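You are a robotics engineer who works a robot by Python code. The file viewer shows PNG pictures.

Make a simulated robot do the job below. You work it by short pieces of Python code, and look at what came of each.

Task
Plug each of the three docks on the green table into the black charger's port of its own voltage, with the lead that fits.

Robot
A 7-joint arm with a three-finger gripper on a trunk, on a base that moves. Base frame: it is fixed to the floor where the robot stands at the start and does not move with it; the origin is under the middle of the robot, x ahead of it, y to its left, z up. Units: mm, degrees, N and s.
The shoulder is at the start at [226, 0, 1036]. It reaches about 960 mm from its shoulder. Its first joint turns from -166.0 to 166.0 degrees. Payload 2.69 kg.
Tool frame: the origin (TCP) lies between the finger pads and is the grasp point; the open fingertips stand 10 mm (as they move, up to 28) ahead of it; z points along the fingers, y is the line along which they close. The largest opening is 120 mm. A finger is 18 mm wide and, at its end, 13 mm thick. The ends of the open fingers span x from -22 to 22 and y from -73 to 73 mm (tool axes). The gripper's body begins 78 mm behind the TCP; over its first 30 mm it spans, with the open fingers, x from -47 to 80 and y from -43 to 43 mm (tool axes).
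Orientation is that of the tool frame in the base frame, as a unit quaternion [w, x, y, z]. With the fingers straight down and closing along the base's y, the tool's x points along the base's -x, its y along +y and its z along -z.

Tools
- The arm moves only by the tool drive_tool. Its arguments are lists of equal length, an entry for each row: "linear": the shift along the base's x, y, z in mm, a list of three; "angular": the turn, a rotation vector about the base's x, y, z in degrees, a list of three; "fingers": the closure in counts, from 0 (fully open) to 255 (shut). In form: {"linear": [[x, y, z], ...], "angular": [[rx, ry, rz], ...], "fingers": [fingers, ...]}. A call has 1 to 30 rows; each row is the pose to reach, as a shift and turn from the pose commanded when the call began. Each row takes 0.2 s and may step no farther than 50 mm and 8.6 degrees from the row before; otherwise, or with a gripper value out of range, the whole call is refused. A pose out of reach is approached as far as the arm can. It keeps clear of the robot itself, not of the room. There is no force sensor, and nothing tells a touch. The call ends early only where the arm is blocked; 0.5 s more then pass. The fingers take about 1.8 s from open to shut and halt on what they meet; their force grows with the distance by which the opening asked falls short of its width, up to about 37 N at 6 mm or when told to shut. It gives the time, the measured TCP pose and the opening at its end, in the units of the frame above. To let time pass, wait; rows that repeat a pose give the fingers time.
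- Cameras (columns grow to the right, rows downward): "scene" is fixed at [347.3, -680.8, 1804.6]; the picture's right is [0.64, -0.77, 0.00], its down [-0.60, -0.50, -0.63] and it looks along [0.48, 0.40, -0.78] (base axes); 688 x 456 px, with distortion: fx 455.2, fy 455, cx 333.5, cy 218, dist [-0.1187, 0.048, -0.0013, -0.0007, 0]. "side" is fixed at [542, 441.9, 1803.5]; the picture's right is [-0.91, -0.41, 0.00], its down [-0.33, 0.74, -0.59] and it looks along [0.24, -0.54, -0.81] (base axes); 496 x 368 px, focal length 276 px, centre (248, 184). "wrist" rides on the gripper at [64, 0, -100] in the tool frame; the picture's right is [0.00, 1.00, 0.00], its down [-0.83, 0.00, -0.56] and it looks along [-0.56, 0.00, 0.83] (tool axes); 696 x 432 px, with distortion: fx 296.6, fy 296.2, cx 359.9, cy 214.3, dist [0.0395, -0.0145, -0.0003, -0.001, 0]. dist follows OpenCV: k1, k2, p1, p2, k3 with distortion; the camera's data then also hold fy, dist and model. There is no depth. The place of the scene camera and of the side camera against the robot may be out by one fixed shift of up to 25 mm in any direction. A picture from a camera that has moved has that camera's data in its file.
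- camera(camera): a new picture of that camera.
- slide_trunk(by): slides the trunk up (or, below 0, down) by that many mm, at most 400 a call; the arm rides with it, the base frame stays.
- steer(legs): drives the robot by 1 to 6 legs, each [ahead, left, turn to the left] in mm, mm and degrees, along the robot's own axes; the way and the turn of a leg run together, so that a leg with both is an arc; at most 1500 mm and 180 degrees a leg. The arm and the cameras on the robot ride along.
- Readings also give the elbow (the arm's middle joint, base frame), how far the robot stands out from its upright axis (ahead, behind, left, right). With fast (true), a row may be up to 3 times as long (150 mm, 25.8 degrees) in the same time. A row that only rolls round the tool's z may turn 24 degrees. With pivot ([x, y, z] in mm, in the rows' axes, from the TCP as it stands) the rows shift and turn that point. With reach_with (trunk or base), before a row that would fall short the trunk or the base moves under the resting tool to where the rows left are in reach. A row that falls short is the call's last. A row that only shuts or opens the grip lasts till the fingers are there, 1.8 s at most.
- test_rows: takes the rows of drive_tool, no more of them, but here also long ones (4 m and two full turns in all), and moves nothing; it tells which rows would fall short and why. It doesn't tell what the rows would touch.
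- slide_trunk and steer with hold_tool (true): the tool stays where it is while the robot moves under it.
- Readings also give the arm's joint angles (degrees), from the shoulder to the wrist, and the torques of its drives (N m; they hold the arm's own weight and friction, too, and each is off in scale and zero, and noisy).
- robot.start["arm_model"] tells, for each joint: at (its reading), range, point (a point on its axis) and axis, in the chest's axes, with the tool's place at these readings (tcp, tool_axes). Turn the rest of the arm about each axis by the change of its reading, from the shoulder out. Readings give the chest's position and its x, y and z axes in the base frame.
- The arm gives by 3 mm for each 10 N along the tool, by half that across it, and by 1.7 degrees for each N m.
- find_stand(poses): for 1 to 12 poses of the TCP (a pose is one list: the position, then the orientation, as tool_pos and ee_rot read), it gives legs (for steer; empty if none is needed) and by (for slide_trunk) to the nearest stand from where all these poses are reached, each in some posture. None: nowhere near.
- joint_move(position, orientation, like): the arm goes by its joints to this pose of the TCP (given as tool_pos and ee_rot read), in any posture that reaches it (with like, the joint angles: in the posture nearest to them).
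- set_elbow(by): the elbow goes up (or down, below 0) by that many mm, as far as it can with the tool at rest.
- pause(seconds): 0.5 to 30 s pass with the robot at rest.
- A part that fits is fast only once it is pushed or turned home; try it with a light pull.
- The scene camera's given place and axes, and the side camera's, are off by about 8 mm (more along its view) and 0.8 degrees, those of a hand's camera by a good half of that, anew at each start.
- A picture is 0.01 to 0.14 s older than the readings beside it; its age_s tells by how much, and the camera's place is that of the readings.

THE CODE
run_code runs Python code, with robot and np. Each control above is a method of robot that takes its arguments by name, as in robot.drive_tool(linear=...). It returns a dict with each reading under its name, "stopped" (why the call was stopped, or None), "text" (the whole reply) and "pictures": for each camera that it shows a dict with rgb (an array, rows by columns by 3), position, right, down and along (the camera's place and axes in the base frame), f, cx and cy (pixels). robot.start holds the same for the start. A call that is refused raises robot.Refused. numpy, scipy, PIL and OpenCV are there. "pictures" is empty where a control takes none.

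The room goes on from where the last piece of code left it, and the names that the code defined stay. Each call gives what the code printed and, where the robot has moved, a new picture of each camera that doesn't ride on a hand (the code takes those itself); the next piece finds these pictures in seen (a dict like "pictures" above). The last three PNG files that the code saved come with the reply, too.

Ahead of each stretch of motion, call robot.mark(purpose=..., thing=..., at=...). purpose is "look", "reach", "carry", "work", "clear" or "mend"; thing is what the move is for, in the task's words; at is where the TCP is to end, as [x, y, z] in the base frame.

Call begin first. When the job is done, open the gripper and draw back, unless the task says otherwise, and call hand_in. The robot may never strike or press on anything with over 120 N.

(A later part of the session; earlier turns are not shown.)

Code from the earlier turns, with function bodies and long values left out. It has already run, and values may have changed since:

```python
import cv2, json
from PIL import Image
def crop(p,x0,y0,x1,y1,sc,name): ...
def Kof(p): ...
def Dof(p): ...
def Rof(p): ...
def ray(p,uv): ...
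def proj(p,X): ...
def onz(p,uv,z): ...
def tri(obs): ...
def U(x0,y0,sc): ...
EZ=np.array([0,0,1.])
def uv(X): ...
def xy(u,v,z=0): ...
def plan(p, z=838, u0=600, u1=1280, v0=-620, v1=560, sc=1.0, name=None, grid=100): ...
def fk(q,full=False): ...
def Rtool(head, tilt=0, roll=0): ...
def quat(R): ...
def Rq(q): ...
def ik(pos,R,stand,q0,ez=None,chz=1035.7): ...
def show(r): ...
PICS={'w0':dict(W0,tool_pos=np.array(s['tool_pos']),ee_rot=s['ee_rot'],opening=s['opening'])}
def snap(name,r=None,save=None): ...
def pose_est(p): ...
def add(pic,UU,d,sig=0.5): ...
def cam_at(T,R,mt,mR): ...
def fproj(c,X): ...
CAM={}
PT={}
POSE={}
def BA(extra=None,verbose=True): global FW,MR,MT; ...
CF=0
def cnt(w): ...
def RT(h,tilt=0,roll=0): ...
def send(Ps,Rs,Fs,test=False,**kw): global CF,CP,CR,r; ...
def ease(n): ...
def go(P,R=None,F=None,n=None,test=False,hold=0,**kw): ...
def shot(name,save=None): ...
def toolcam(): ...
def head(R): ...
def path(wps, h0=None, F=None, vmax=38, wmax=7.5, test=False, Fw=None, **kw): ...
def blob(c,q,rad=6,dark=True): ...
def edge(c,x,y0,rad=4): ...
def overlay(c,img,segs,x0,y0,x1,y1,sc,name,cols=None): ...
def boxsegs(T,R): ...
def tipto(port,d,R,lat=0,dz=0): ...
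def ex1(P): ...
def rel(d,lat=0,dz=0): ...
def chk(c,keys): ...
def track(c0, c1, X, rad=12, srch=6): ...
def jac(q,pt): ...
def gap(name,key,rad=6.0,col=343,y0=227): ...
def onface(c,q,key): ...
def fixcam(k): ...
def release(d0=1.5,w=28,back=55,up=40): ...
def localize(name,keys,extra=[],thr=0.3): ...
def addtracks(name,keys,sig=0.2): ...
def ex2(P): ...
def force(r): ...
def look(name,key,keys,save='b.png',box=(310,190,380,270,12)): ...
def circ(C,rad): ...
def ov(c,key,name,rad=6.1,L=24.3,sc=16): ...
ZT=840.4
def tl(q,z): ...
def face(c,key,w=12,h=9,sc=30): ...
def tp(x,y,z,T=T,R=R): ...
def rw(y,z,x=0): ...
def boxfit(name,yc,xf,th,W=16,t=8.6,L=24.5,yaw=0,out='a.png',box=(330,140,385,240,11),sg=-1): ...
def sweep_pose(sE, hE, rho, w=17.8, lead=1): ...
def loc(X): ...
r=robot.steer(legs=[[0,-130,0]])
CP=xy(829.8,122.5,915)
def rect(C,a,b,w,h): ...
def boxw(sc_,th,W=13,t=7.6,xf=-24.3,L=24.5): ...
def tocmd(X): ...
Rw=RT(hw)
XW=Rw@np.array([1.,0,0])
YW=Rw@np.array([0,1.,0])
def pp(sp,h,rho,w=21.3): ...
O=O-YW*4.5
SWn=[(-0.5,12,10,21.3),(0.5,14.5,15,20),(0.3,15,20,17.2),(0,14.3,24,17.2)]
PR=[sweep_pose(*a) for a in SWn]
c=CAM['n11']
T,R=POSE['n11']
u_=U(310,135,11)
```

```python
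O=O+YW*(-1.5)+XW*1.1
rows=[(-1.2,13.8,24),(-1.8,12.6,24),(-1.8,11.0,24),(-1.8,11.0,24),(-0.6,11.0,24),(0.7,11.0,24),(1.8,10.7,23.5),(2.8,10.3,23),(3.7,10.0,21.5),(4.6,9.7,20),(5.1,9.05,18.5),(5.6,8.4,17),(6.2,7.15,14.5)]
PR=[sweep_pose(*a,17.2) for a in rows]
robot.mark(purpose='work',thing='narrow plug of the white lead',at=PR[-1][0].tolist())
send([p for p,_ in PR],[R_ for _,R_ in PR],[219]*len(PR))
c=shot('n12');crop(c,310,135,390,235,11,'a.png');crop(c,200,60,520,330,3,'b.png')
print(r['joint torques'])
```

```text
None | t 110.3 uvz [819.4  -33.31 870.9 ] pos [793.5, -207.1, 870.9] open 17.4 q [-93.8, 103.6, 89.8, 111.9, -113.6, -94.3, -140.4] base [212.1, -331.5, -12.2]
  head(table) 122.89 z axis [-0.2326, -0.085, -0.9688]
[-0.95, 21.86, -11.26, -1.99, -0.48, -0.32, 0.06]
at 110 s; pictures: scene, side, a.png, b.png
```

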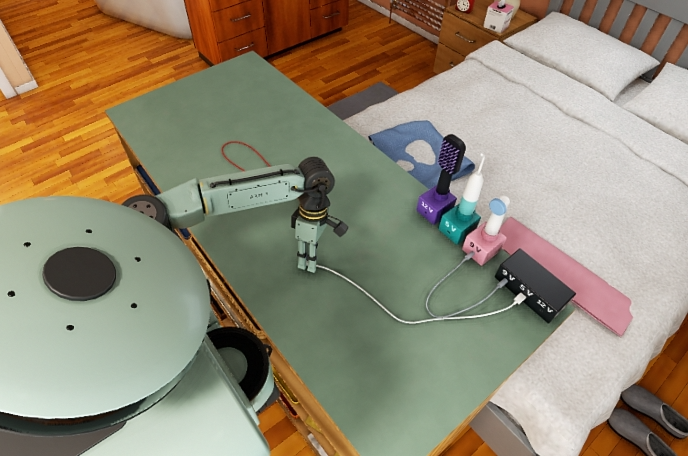

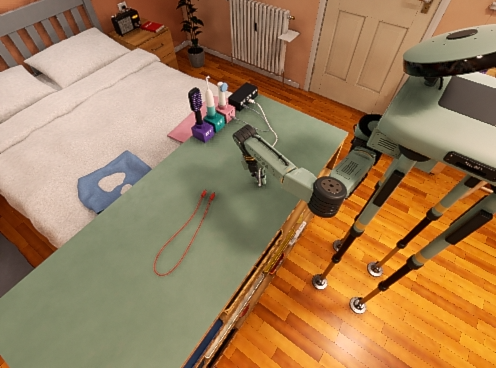

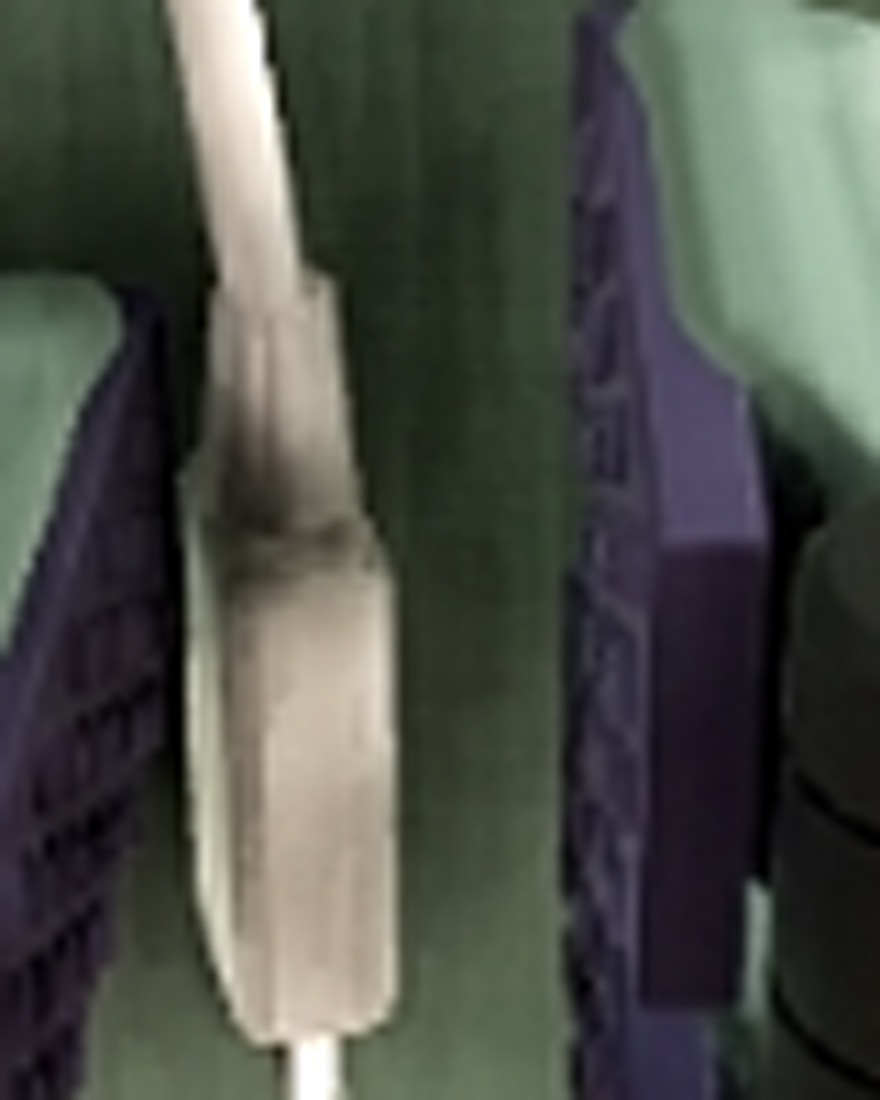

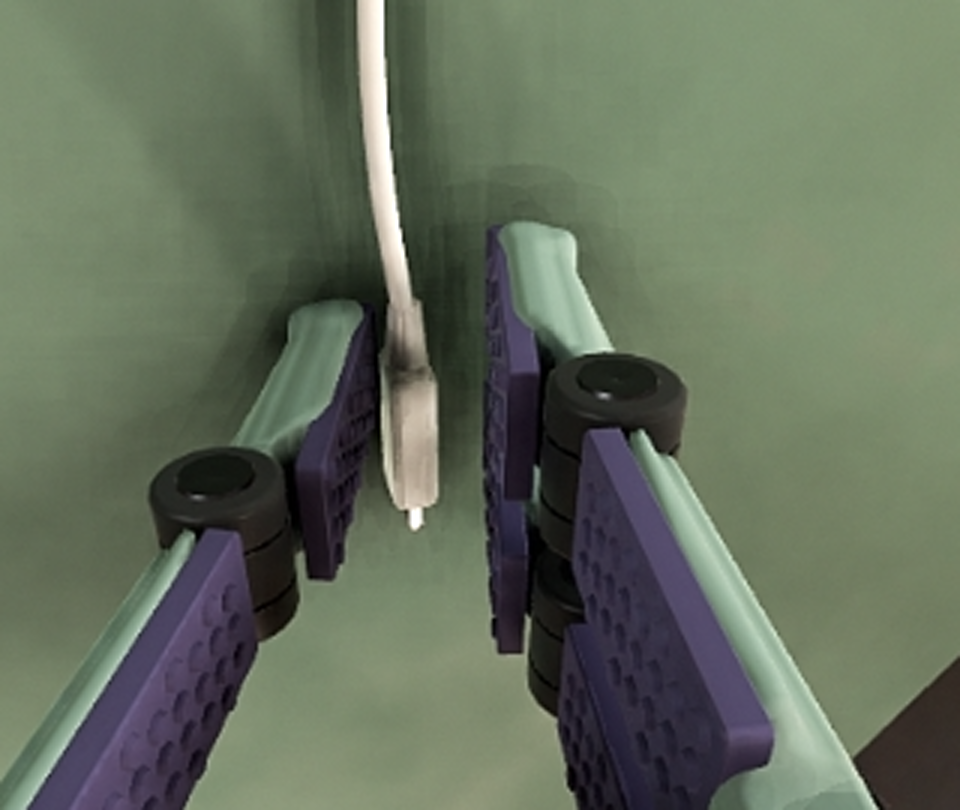

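```python
c=CAM['n12'];T,R=POSE['n12']
u_=U(310,135,11)
for nm,q,z in [('far top rear',(395,585),12.5),('far top front',(398,1010),12.5),('top front',(320,1040),13.2),('top rear',(310,575),13.2),('near top rear',(228,590),12.5),('near top front',(238,1020),12.5),('near bot rear',(183,490),1.0),('near bot front',(198,890),1.0)]:
    X=onz(c,u_(*q),ZT+z);print(nm,loc(tocmd(X)),R.T@(X-T))
print(loc(CP),loc(T),CP-T)
tc=toolcam()
for X in [(0,8.7,28),(-22,8.7,28),(22,8.7,28),(4,8.7,28),(-4,8.7,28),(9,-8.7,28),(-9,-8.7,28),(0,8.7,20),(0,8.7,10)]:
    q=fproj(tc,X);print(X,(q+.5-[310,135])*11-.5)
```

```text
far top rear [-0.93 -2.96 13.22] [-0.93  1.25 19.83]
far top front [-23.8   -3.02  13.19] [-23.8    1.18  19.85]
top front [-24.4   -6.93  13.88] [-24.4   -2.42  18.2 ]
top rear [ 0.38 -6.82 13.91] [ 0.38 -2.31 18.2 ]
near top rear [ -0.31 -10.26  13.2 ] [-0.31 -5.82 18.02]
near top front [-23.11 -10.65  13.17] [-23.11  -6.21  17.95]
near bot rear [ -1.24 -10.36   1.7 ] [-1.24 -8.8  29.13]
near bot front [-23.33 -10.62   1.67] [-23.33  -9.06  29.09]
[ 0.   -9.14 32.1 ] [ 1.06 -9.8  31.4 ] [-0.99  0.76  0.7 ]
(0, 8.7, 28) [565.84 482.91]
(-22, 8.7, 28) [556.85 884.84]
(22, 8.7, 28) [576.37   6.77]
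(4, 8.7, 28) [567.63 402.47]
(-4, 8.7, 28) [564.11 560.91]
(9, -8.7, 28) [172.03 291.58]
(-9, -8.7, 28) [190.51 649.68]
(0, 8.7, 20) [566.94 566.8 ]
(0, 8.7, 10) [568.45 683.37]
at 110 s; pictures: none, as the robot has not moved
```

```python
print(list(CAM.keys()))
def sheet(names,fn,box=(300,125,400,245),sc=3,ncol=6):
    ims=[]
    for n in names:
        im=cv2.resize(CAM[n]['rgb'][box[1]:box[3],box[0]:box[2]],None,fx=sc,fy=sc,interpolation=cv2.INTER_CUBIC).copy()
        T,R=POSE[n]
        roll=np.degrees(np.arcsin(R[2,1]))
        cv2.putText(im,'%s r%.0f h%.1f'%(n,roll,T[2]-ZT),(4,18),0,0.55,(255,255,0),2)
        cv2.putText(im,'hd%.0f u%.0f v%.0f'%(head(R),*uv(T)[:2]),(4,38),0,0.55,(255,255,0),2)
        ims.append(im)
    while len(ims)%ncol: ims.append(ims[0]*0)
    Image.fromarray(np.vstack([np.hstack(ims[i:i+ncol]) for i in range(0,len(ims),ncol)])).save(fn)
sheet([k for k in CAM if k.startswith('n')],'a.png',ncol=4)
```

```text
['SC', 'SD', 'g1', 'w0', 'w1', 'g2', 'g3', 'g4', 'g5', 'g6', 'g7', 'g8', 'g9', 'g10', 'g11', 'g12', 'g13', 'g14', 'g15', 'a1', 'a2', 'a3', 'a4', 'a5', 'a6', 'a7', 'a8', 'u1', 'u2', 'u3', 'u4', 'u5', 'u6', 'u7', 'u8', 'u9', 'u10', 'u11', 'u12', 'u13', 'u14', 'u15', 'u16', 'u18', 'u19', 'u20', 'u21', 'u22', 'u23', 'u24', 'n1', 'n2', 'n3', 'n4', 'n5', 'n6', 'n7', 'n8', 'n9', 'n10', 'n11', 'n12']
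at 110 s; pictures: a.png
```

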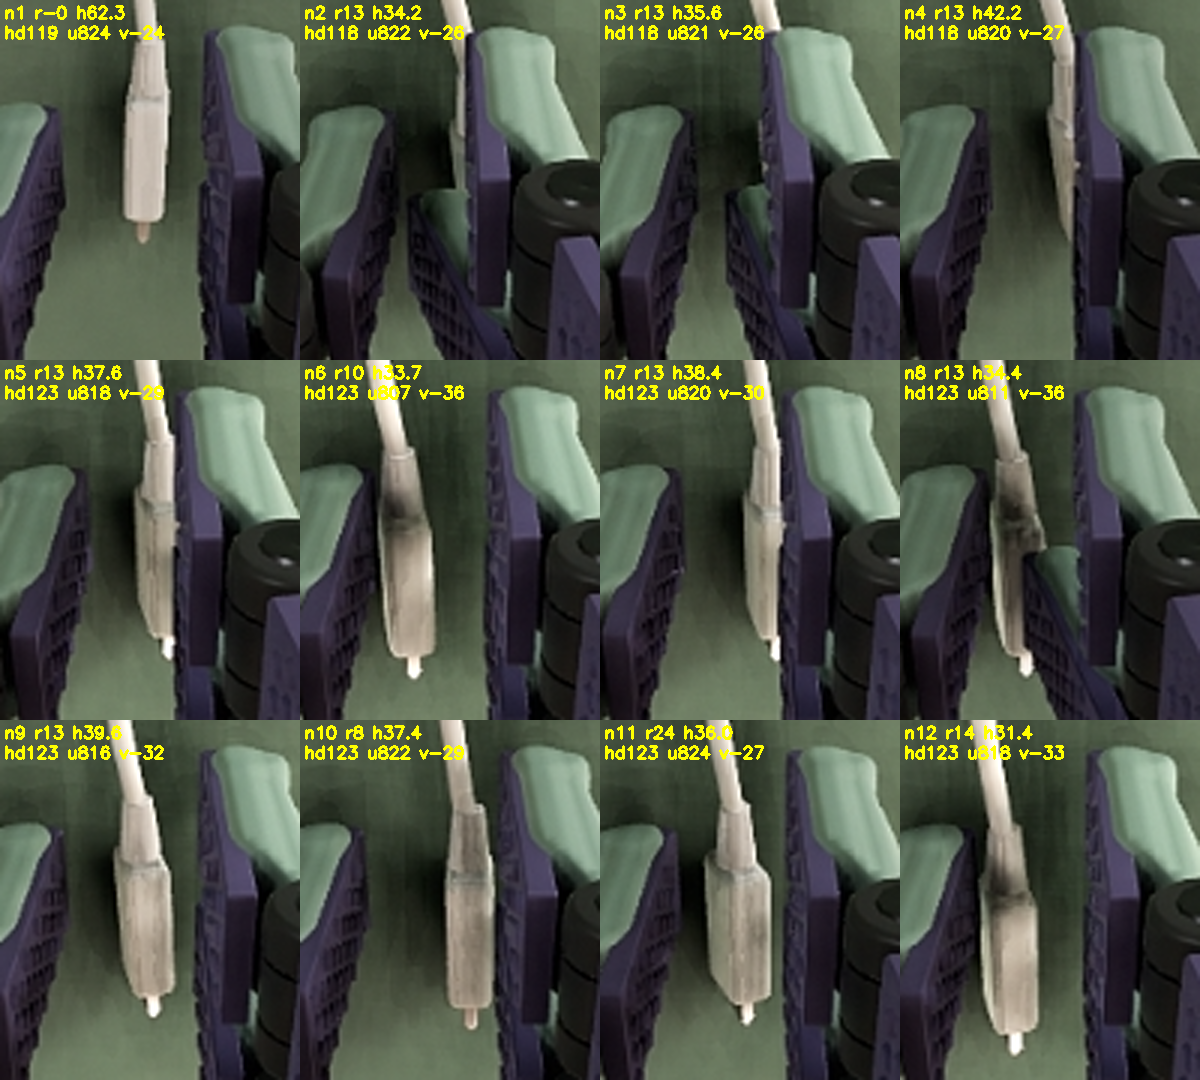

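```python
sheet(['a%d'%i for i in range(1,9)]+['u%d'%i for i in range(1,5)],'a.png',ncol=4)
sheet(['u%d'%i for i in range(5,17)],'b.png',ncol=4)
sheet(['u%d'%i for i in range(18,25)],'c.png',ncol=4)
```

```text
at 110 s; pictures: a.png, b.png, c.png
```

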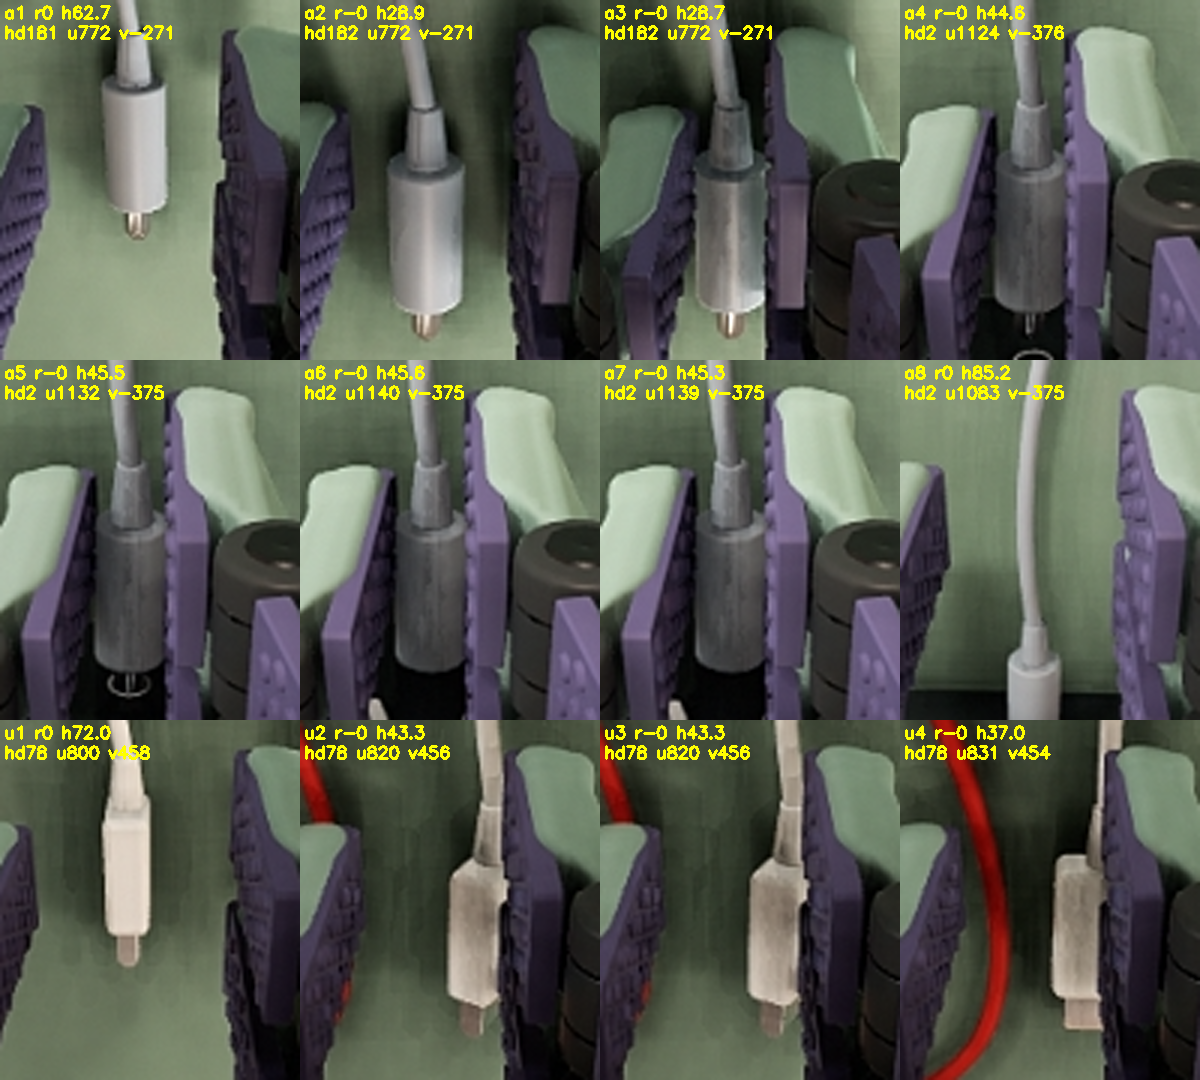

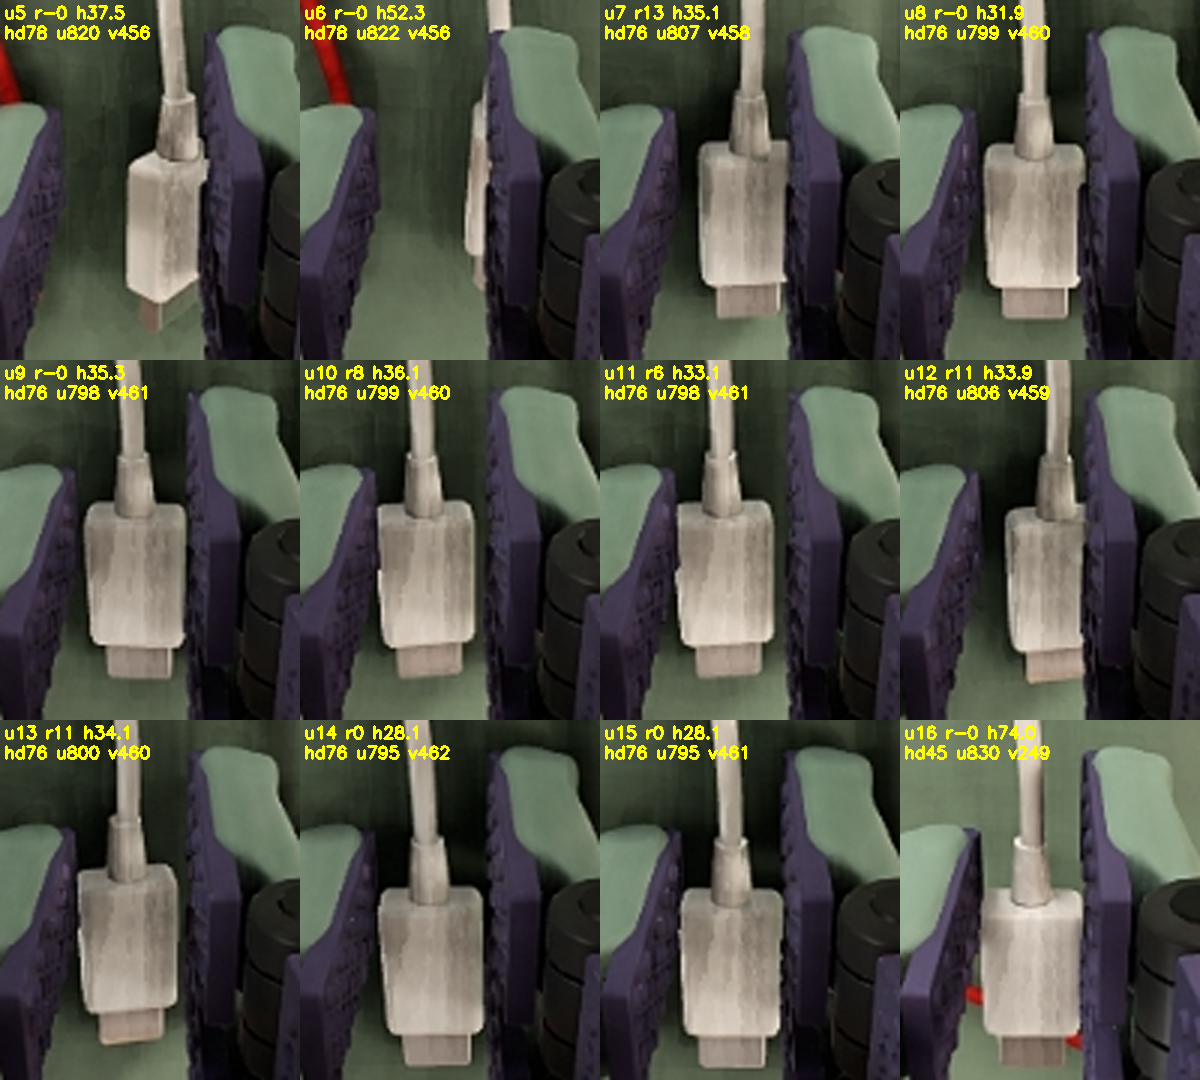

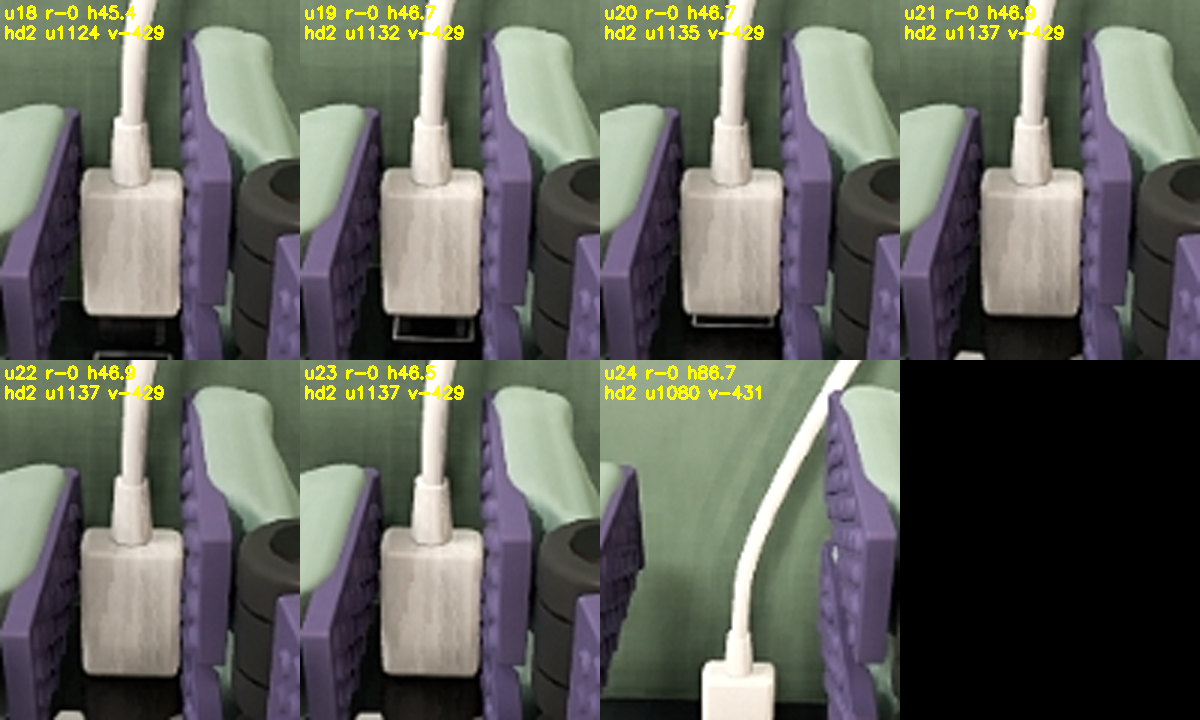

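```python
Image.fromarray(np.vstack([CAM['w0']['rgb'],CAM['w1']['rgb']])).save('a.png')
print(CAM['w0']['position'],CAM['w1']['position'])
print({k:np.round(uv(v),1).tolist() for k,v in PT.items()})
print(list(PICS.keys()))
Image.fromarray(cv2.resize(robot.start['pictures']['scene']['rgb'],None,fx=2,fy=2,interpolation=cv2.INTER_CUBIC)).save('b.png')
```

```text
[ 416.32  187.54 1183.57] [ 685.9  -111.54 1183.78]
{'Afront': [712.2, -277.4, 846.7], 'Arear': [736.0, -268.3, 846.5], 'Arel': [745.5, -264.7, 846.6], 'Atip': [704.2, -280.2, 846.5], 'Bfront': [730.9, -312.9, 846.6], 'Brear': [754.4, -303.8, 846.5], 'Brel': [763.8, -300.0, 846.4], 'Btip': [718.9, -317.5, 846.7], 'c12': [1164.7, -481.9, 862.9], 'c5': [1163.6, -428.1, 862.9], 'c9': [1162.4, -374.3, 863.0], 'd12': [1157.0, -99.2, 862.6], 'd5': [1158.8, -183.8, 862.6], 'd9': [1160.5, -268.7, 862.6], 'rf': [963.4, 157.6, 846.6], 'rn': [925.1, 146.6, 846.5], 'wf': [803.6, 471.1, 847.5], 'wn': [765.5, 482.2, 845.1], 't9a': [1160.8, -278.7, 885.2], 't9b': [1160.3, -257.3, 884.6], 'tc12': [1164.6, -473.0, 884.9], 'tc5v': [1164.0, -439.0, 885.7], 'tc5': [1163.4, -417.6, 885.3], 'tc9v': [1162.7, -385.0, 886.4], 't12v': [1157.3, -109.5, 883.9], 't12': [1156.9, -89.4, 885.0], 'tc12v': [1165.0, -497.9, 885.0], 'tc9': [1162.2, -362.1, 885.4], 'tc5vb': [1163.8, -437.1, 886.1], 't9a2': [1160.6, -275.6, 884.3], 'tc12v2': [1165.0, -496.1, 885.7]}
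['w0', 'w1', 'g1', 'g2', 'g3', 'g4', 'g5', 'g6', 'g7', 'g8', 'g9', 'g10', 'g11', 'g12', 'g13', 'g14', 'g15', 'a1', 'a2', 'a3', 'a4', 'a5', 'a6', 'a7', 'a8', 'u1', 'u2', 'u3', 'u4', 'u5', 'u6', 'u7', 'u8', 'u9', 'u10', 'u11', 'u12', 'u13', 'u14', 'u15', 'u16', 'u17', 'u18', 'u19', 'u20', 'u21', 'u22', 'u23', 'u24', 'n1', 'n2', 'n3', 'n4', 'n5', 'n6', 'n7', 'n8', 'n9', 'n10', 'n11', 'n12']
at 110 s; pictures: a.png, b.png
```

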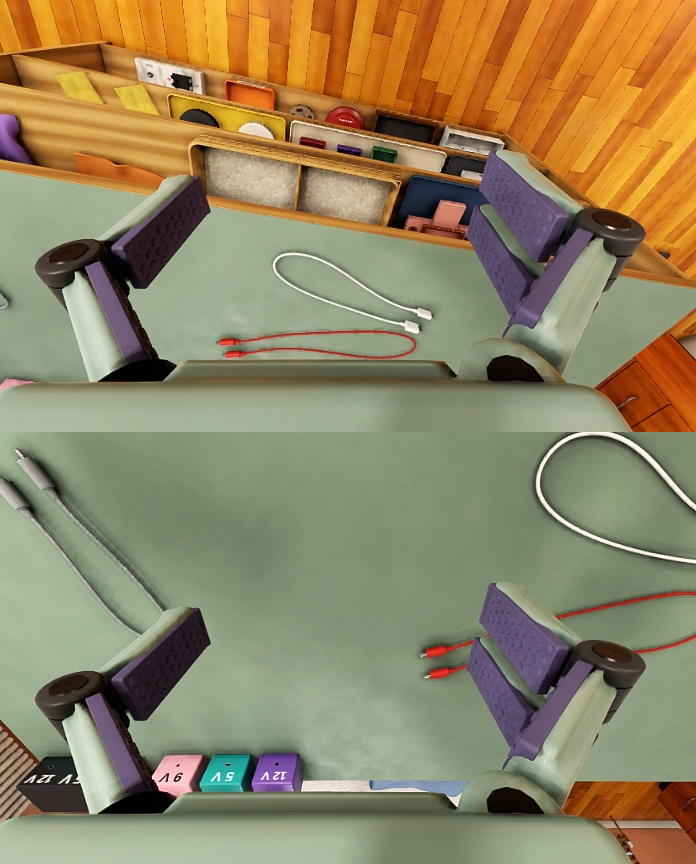

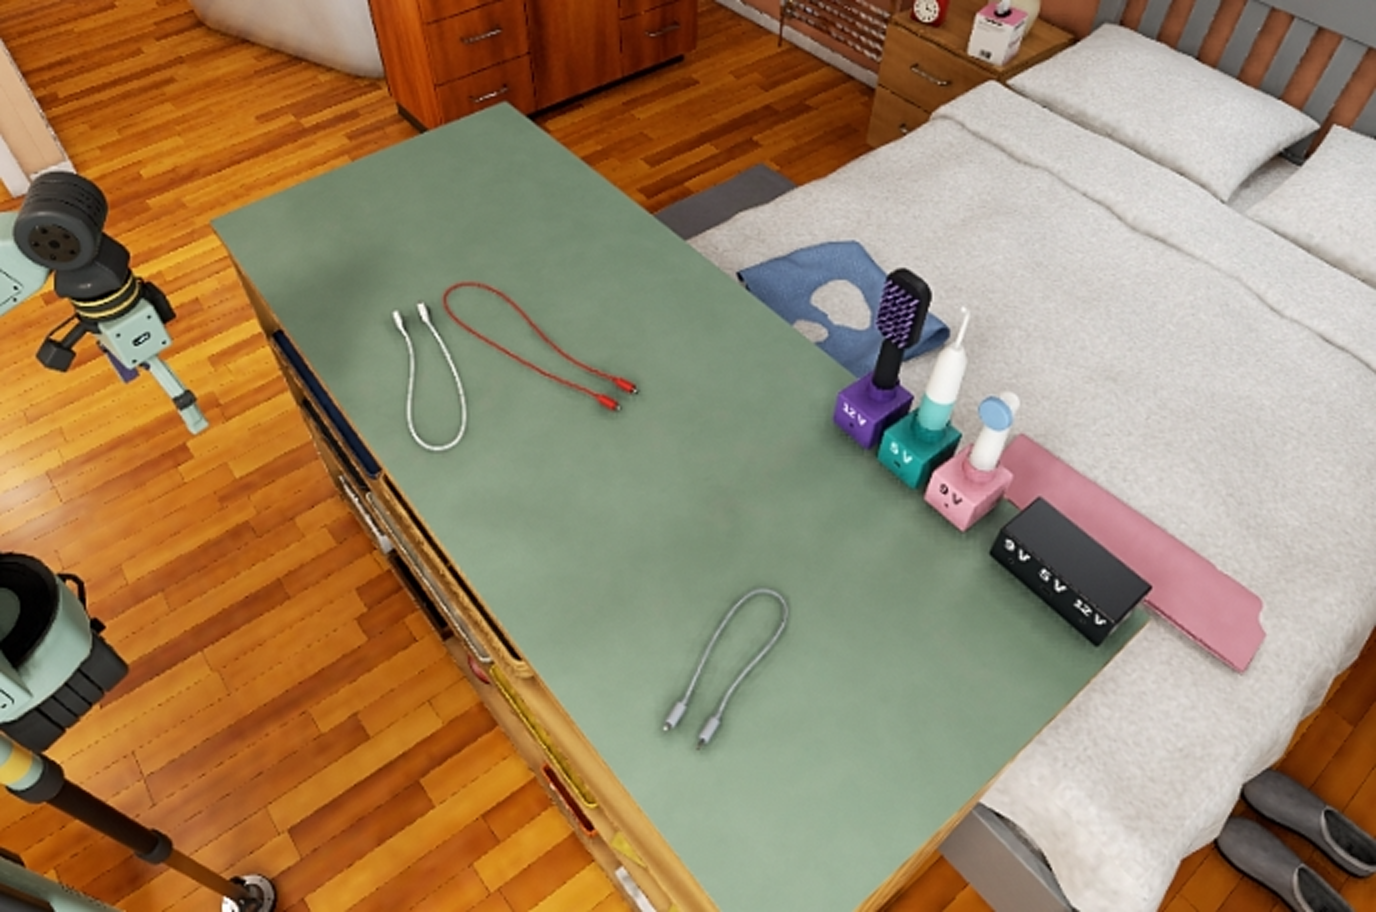

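```python
O=O+YW*(-3.0)
rows=[(7.8,8.3,16.5,17.2,219),(5.5,10.6,19.5,16.5,221),(3.0,12.6,22.5,15.6,221),(1.0,13.2,24.5,15.6,221),(0.3,13.2,25,15.6,221)]
PR=[sweep_pose(*a[:4]) for a in rows]
robot.mark(purpose='mend',thing='narrow plug of the white lead',at=PR[-1][0].tolist())
send([p for p,_ in PR],[R_ for _,R_ in PR],[a[4] for a in rows])
c=shot('n13');crop(c,310,135,390,235,11,'a.png');T,R=POSE['n13']
print(r['joint torques'],loc(CP),loc(T))
def drawplug(name,th,sp,fn,x0=-24.3,x1=0.2,cmd=True,box=(310,135,390,235),sc=11,W=13.2,H=7.4):
    # plug tilted th about its far bottom edge at s=sp
    c=CAM[name];T,R=POSE[name];p=PICS[name]
    im=cv2.resize(c['rgb'][box[1]:box[3],box[0]:box[2]],None,fx=sc,fy=sc,interpolation=cv2.INTER_CUBIC).copy()
    t=np.radians(th);pts=[]
    for x in (x0,x1):
        for a,b in [(0,0),(0,W),(-H,W),(-H,0)]:
            X=O+XW*x+YW*(sp+a*np.cos(t)+b*np.sin(t))+EZ*(-a*np.sin(t)+b*np.cos(t))
            pts.append((fproj(c,X)+.5-box[:2])*sc-.5)
    pts=np.round(pts).astype(int)
    for i in range(4):
        for a,b in [(i,(i+1)%4),(4+i,4+(i+1)%4),(i,i+4)]: cv2.line(im,tuple(map(int,pts[a])),tuple(map(int,pts[b])),(255,0,0),1)
    Image.fromarray(im).save(fn)
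drawplug('n13',0,0,'b.png')
```

```text
None | t 111.5 uvz [829.46 -26.4  874.9 ] pos [804.8, -202.5, 874.9] open 15.8 q [-87.6, 102.3, 92.6, 101.3, -119.2, -102.1, -136.9] base [212.1, -331.5, -12.2]
  head(table) 122.96 z axis [-0.3879, -0.1452, -0.9102]
[-1.41, 25.11, -11.17, -1.34, -0.6, -0.53, 0.02] [ -0.   -18.6   35.28] [  0.68 -18.69  34.99]
at 112 s; pictures: scene, side, a.png, b.png
```

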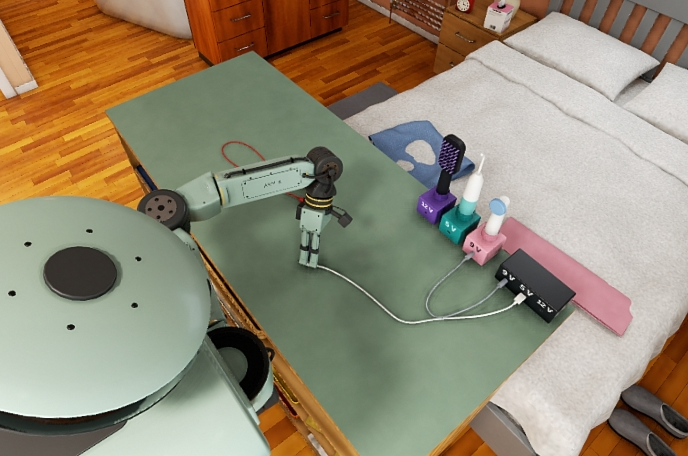

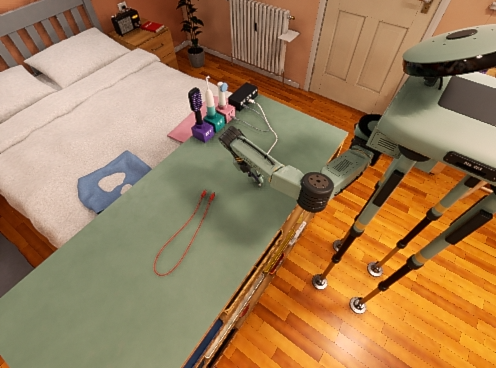

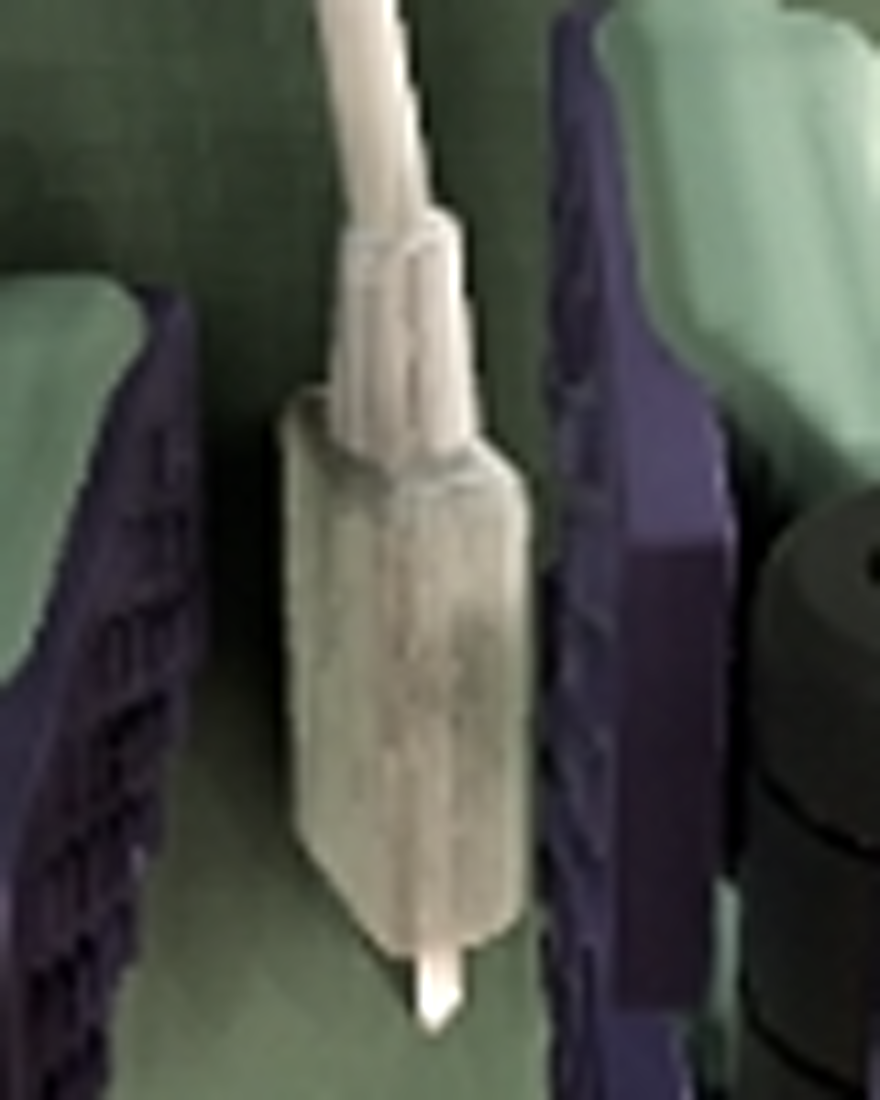

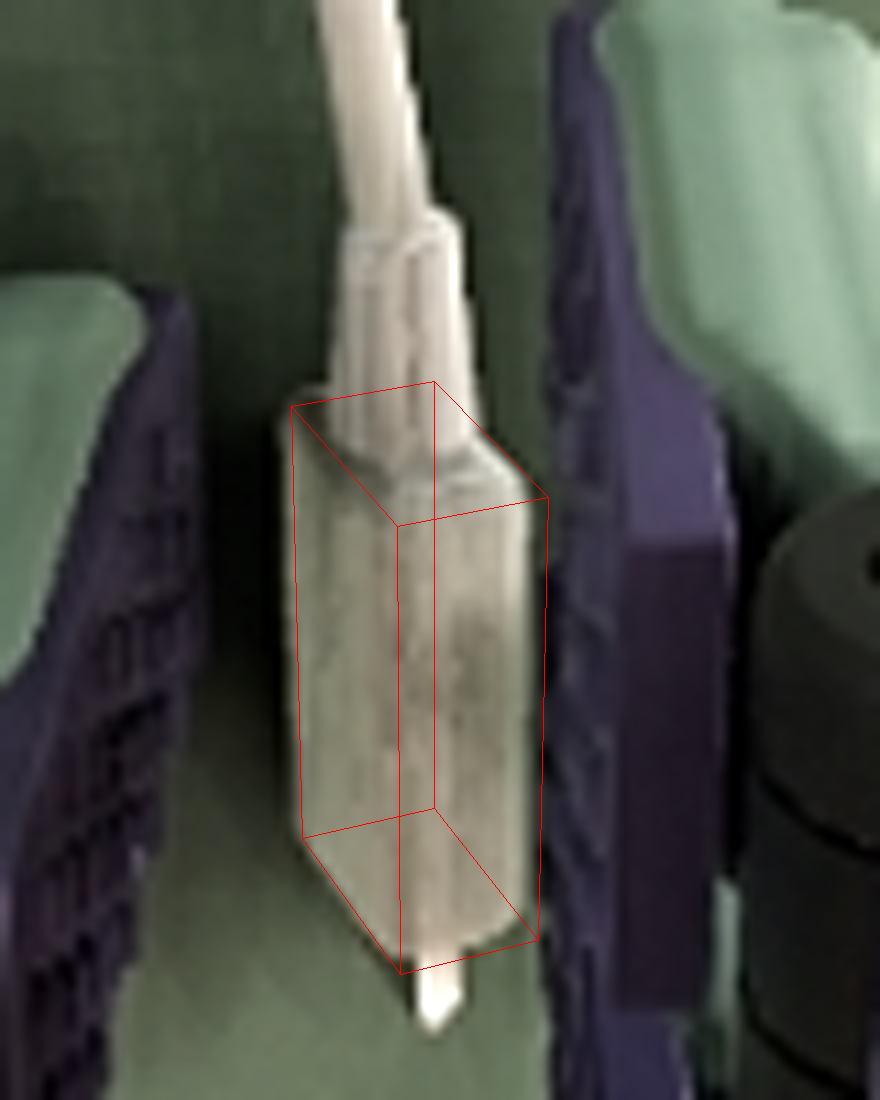

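```python
O=O+YW*(-0.4)
rows=[(-1.2,13.1,25),(-2.3,12.6,25),(-2.3,11.5,25),(-2.3,11.4,25),(-1.3,11.4,25),(0.2,11.4,25),(1.7,11.4,25),(3.0,11.35,25)]
PR=[sweep_pose(*a,15.8) for a in rows]
robot.mark(purpose='work',thing='narrow plug of the white lead',at=PR[-1][0].tolist())
send([p for p,_ in PR],[R_ for _,R_ in PR],[221]*len(PR))
c=shot('n14');crop(c,310,135,390,235,11,'a.png');T,R=POSE['n14']
print(r['joint torques'],loc(CP),loc(T))
drawplug('n14',23,0,'b.png');crop(c,200,60,520,330,3,'c.png')
```

```text
None | t 113.5 uvz [827.23 -27.4  874.4 ] pos [802.4, -203.0, 874.4] open 15.8 q [-87.6, 102.1, 92.7, 101.3, -119.4, -102.4, -136.9] base [212.1, -331.5, -12.2]
  head(table) 123.00 z axis [-0.3953, -0.1494, -0.9063]
[-1.15, 22.67, -10.04, -1.24, -0.61, -0.02, -0.04] [  0.   -15.99  33.39] [  0.32 -16.36  33.69]
at 114 s; pictures: scene, side, a.png, b.png, c.png
```

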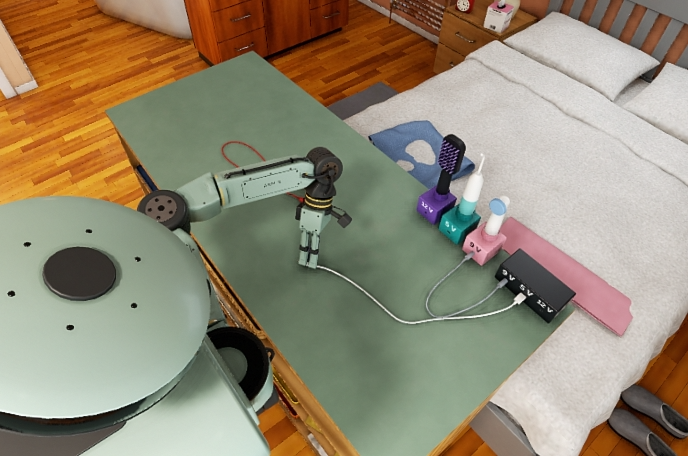

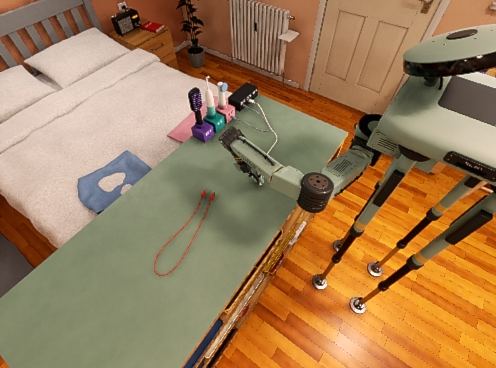

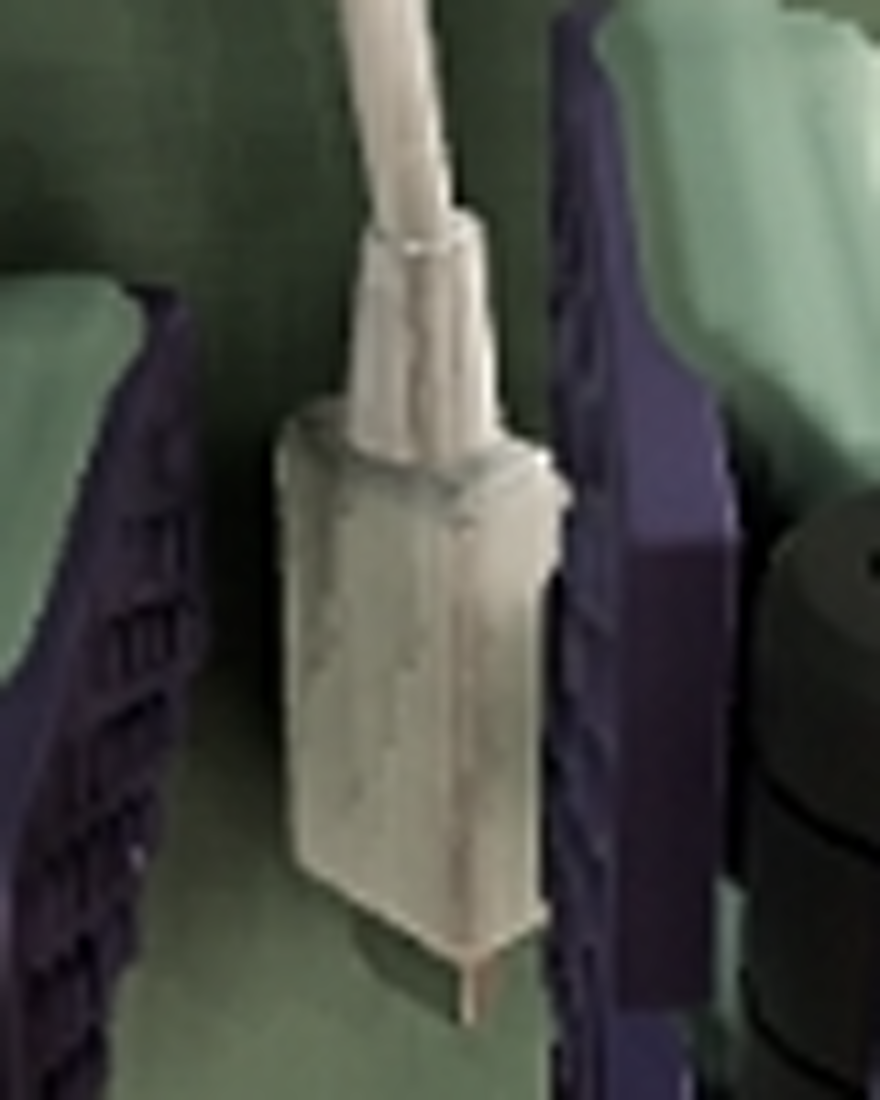

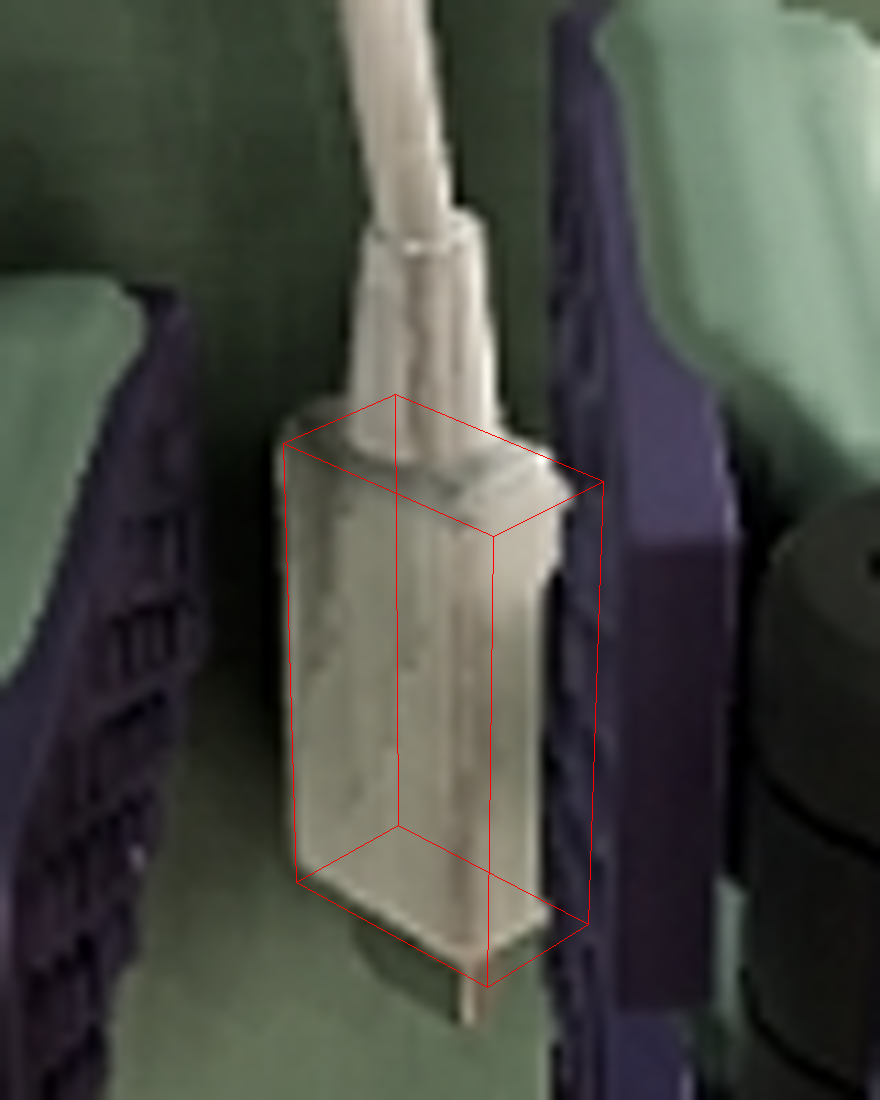

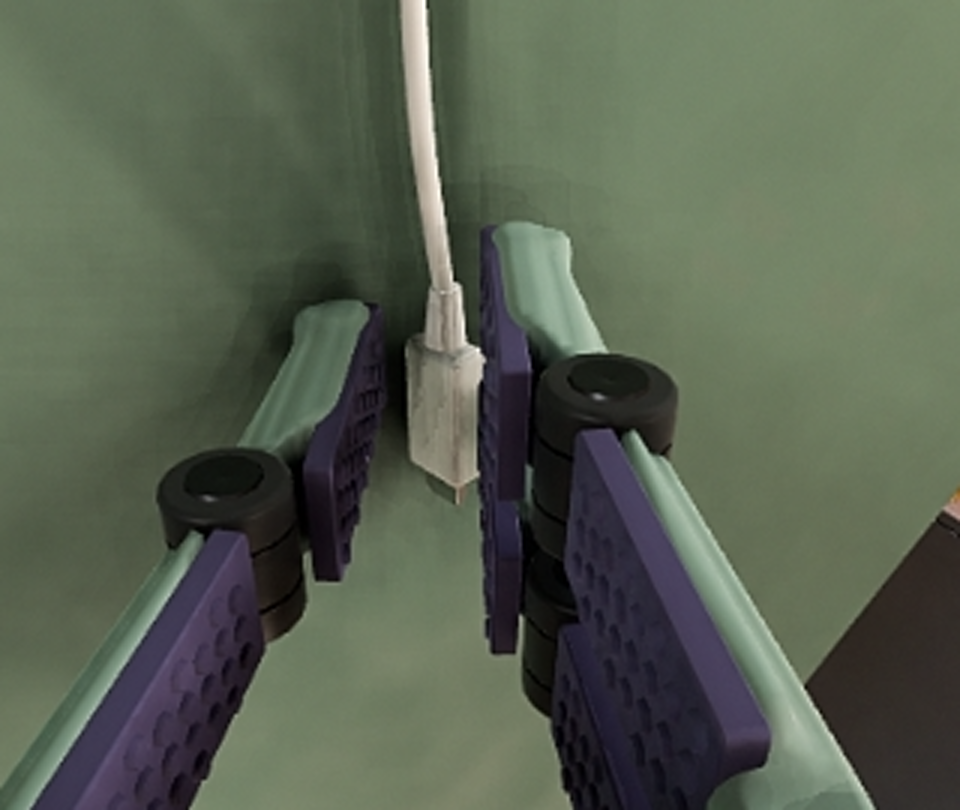

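```python
rows=[(3.8,11.6,24.3),(4.5,11.15,22.8),(5.3,10.4,21),(5.8,9.8,19.7),(6.3,9.15,18.5)]
PR=[sweep_pose(*a,15.8) for a in rows]
robot.mark(purpose='work',thing='narrow plug of the white lead',at=PR[-1][0].tolist())
send([p for p,_ in PR],[R_ for _,R_ in PR],[221]*len(PR))
c=shot('n15');crop(c,310,135,390,235,11,'a.png');T,R=POSE['n15']
print(r['joint torques'],loc(CP),loc(T))
drawplug('n15',49,-2.2,'b.png')
```

```text
None | t 114.8 uvz [823.12 -31.58 872.5 ] pos [797.5, -206.2, 872.5] open 15.8 q [-91.3, 104.0, 91.2, 107.7, -116.6, -97.2, -138.8] base [212.1, -331.5, -12.2]
  head(table) 122.95 z axis [-0.2975, -0.1041, -0.949]
[-1.41, 22.64, -11.48, -1.86, -0.4, -0.33, 0.01] [ -0.   -10.08  33.2 ] [  1.03 -10.64  32.75]
at 115 s; pictures: scene, side, a.png, b.png
```

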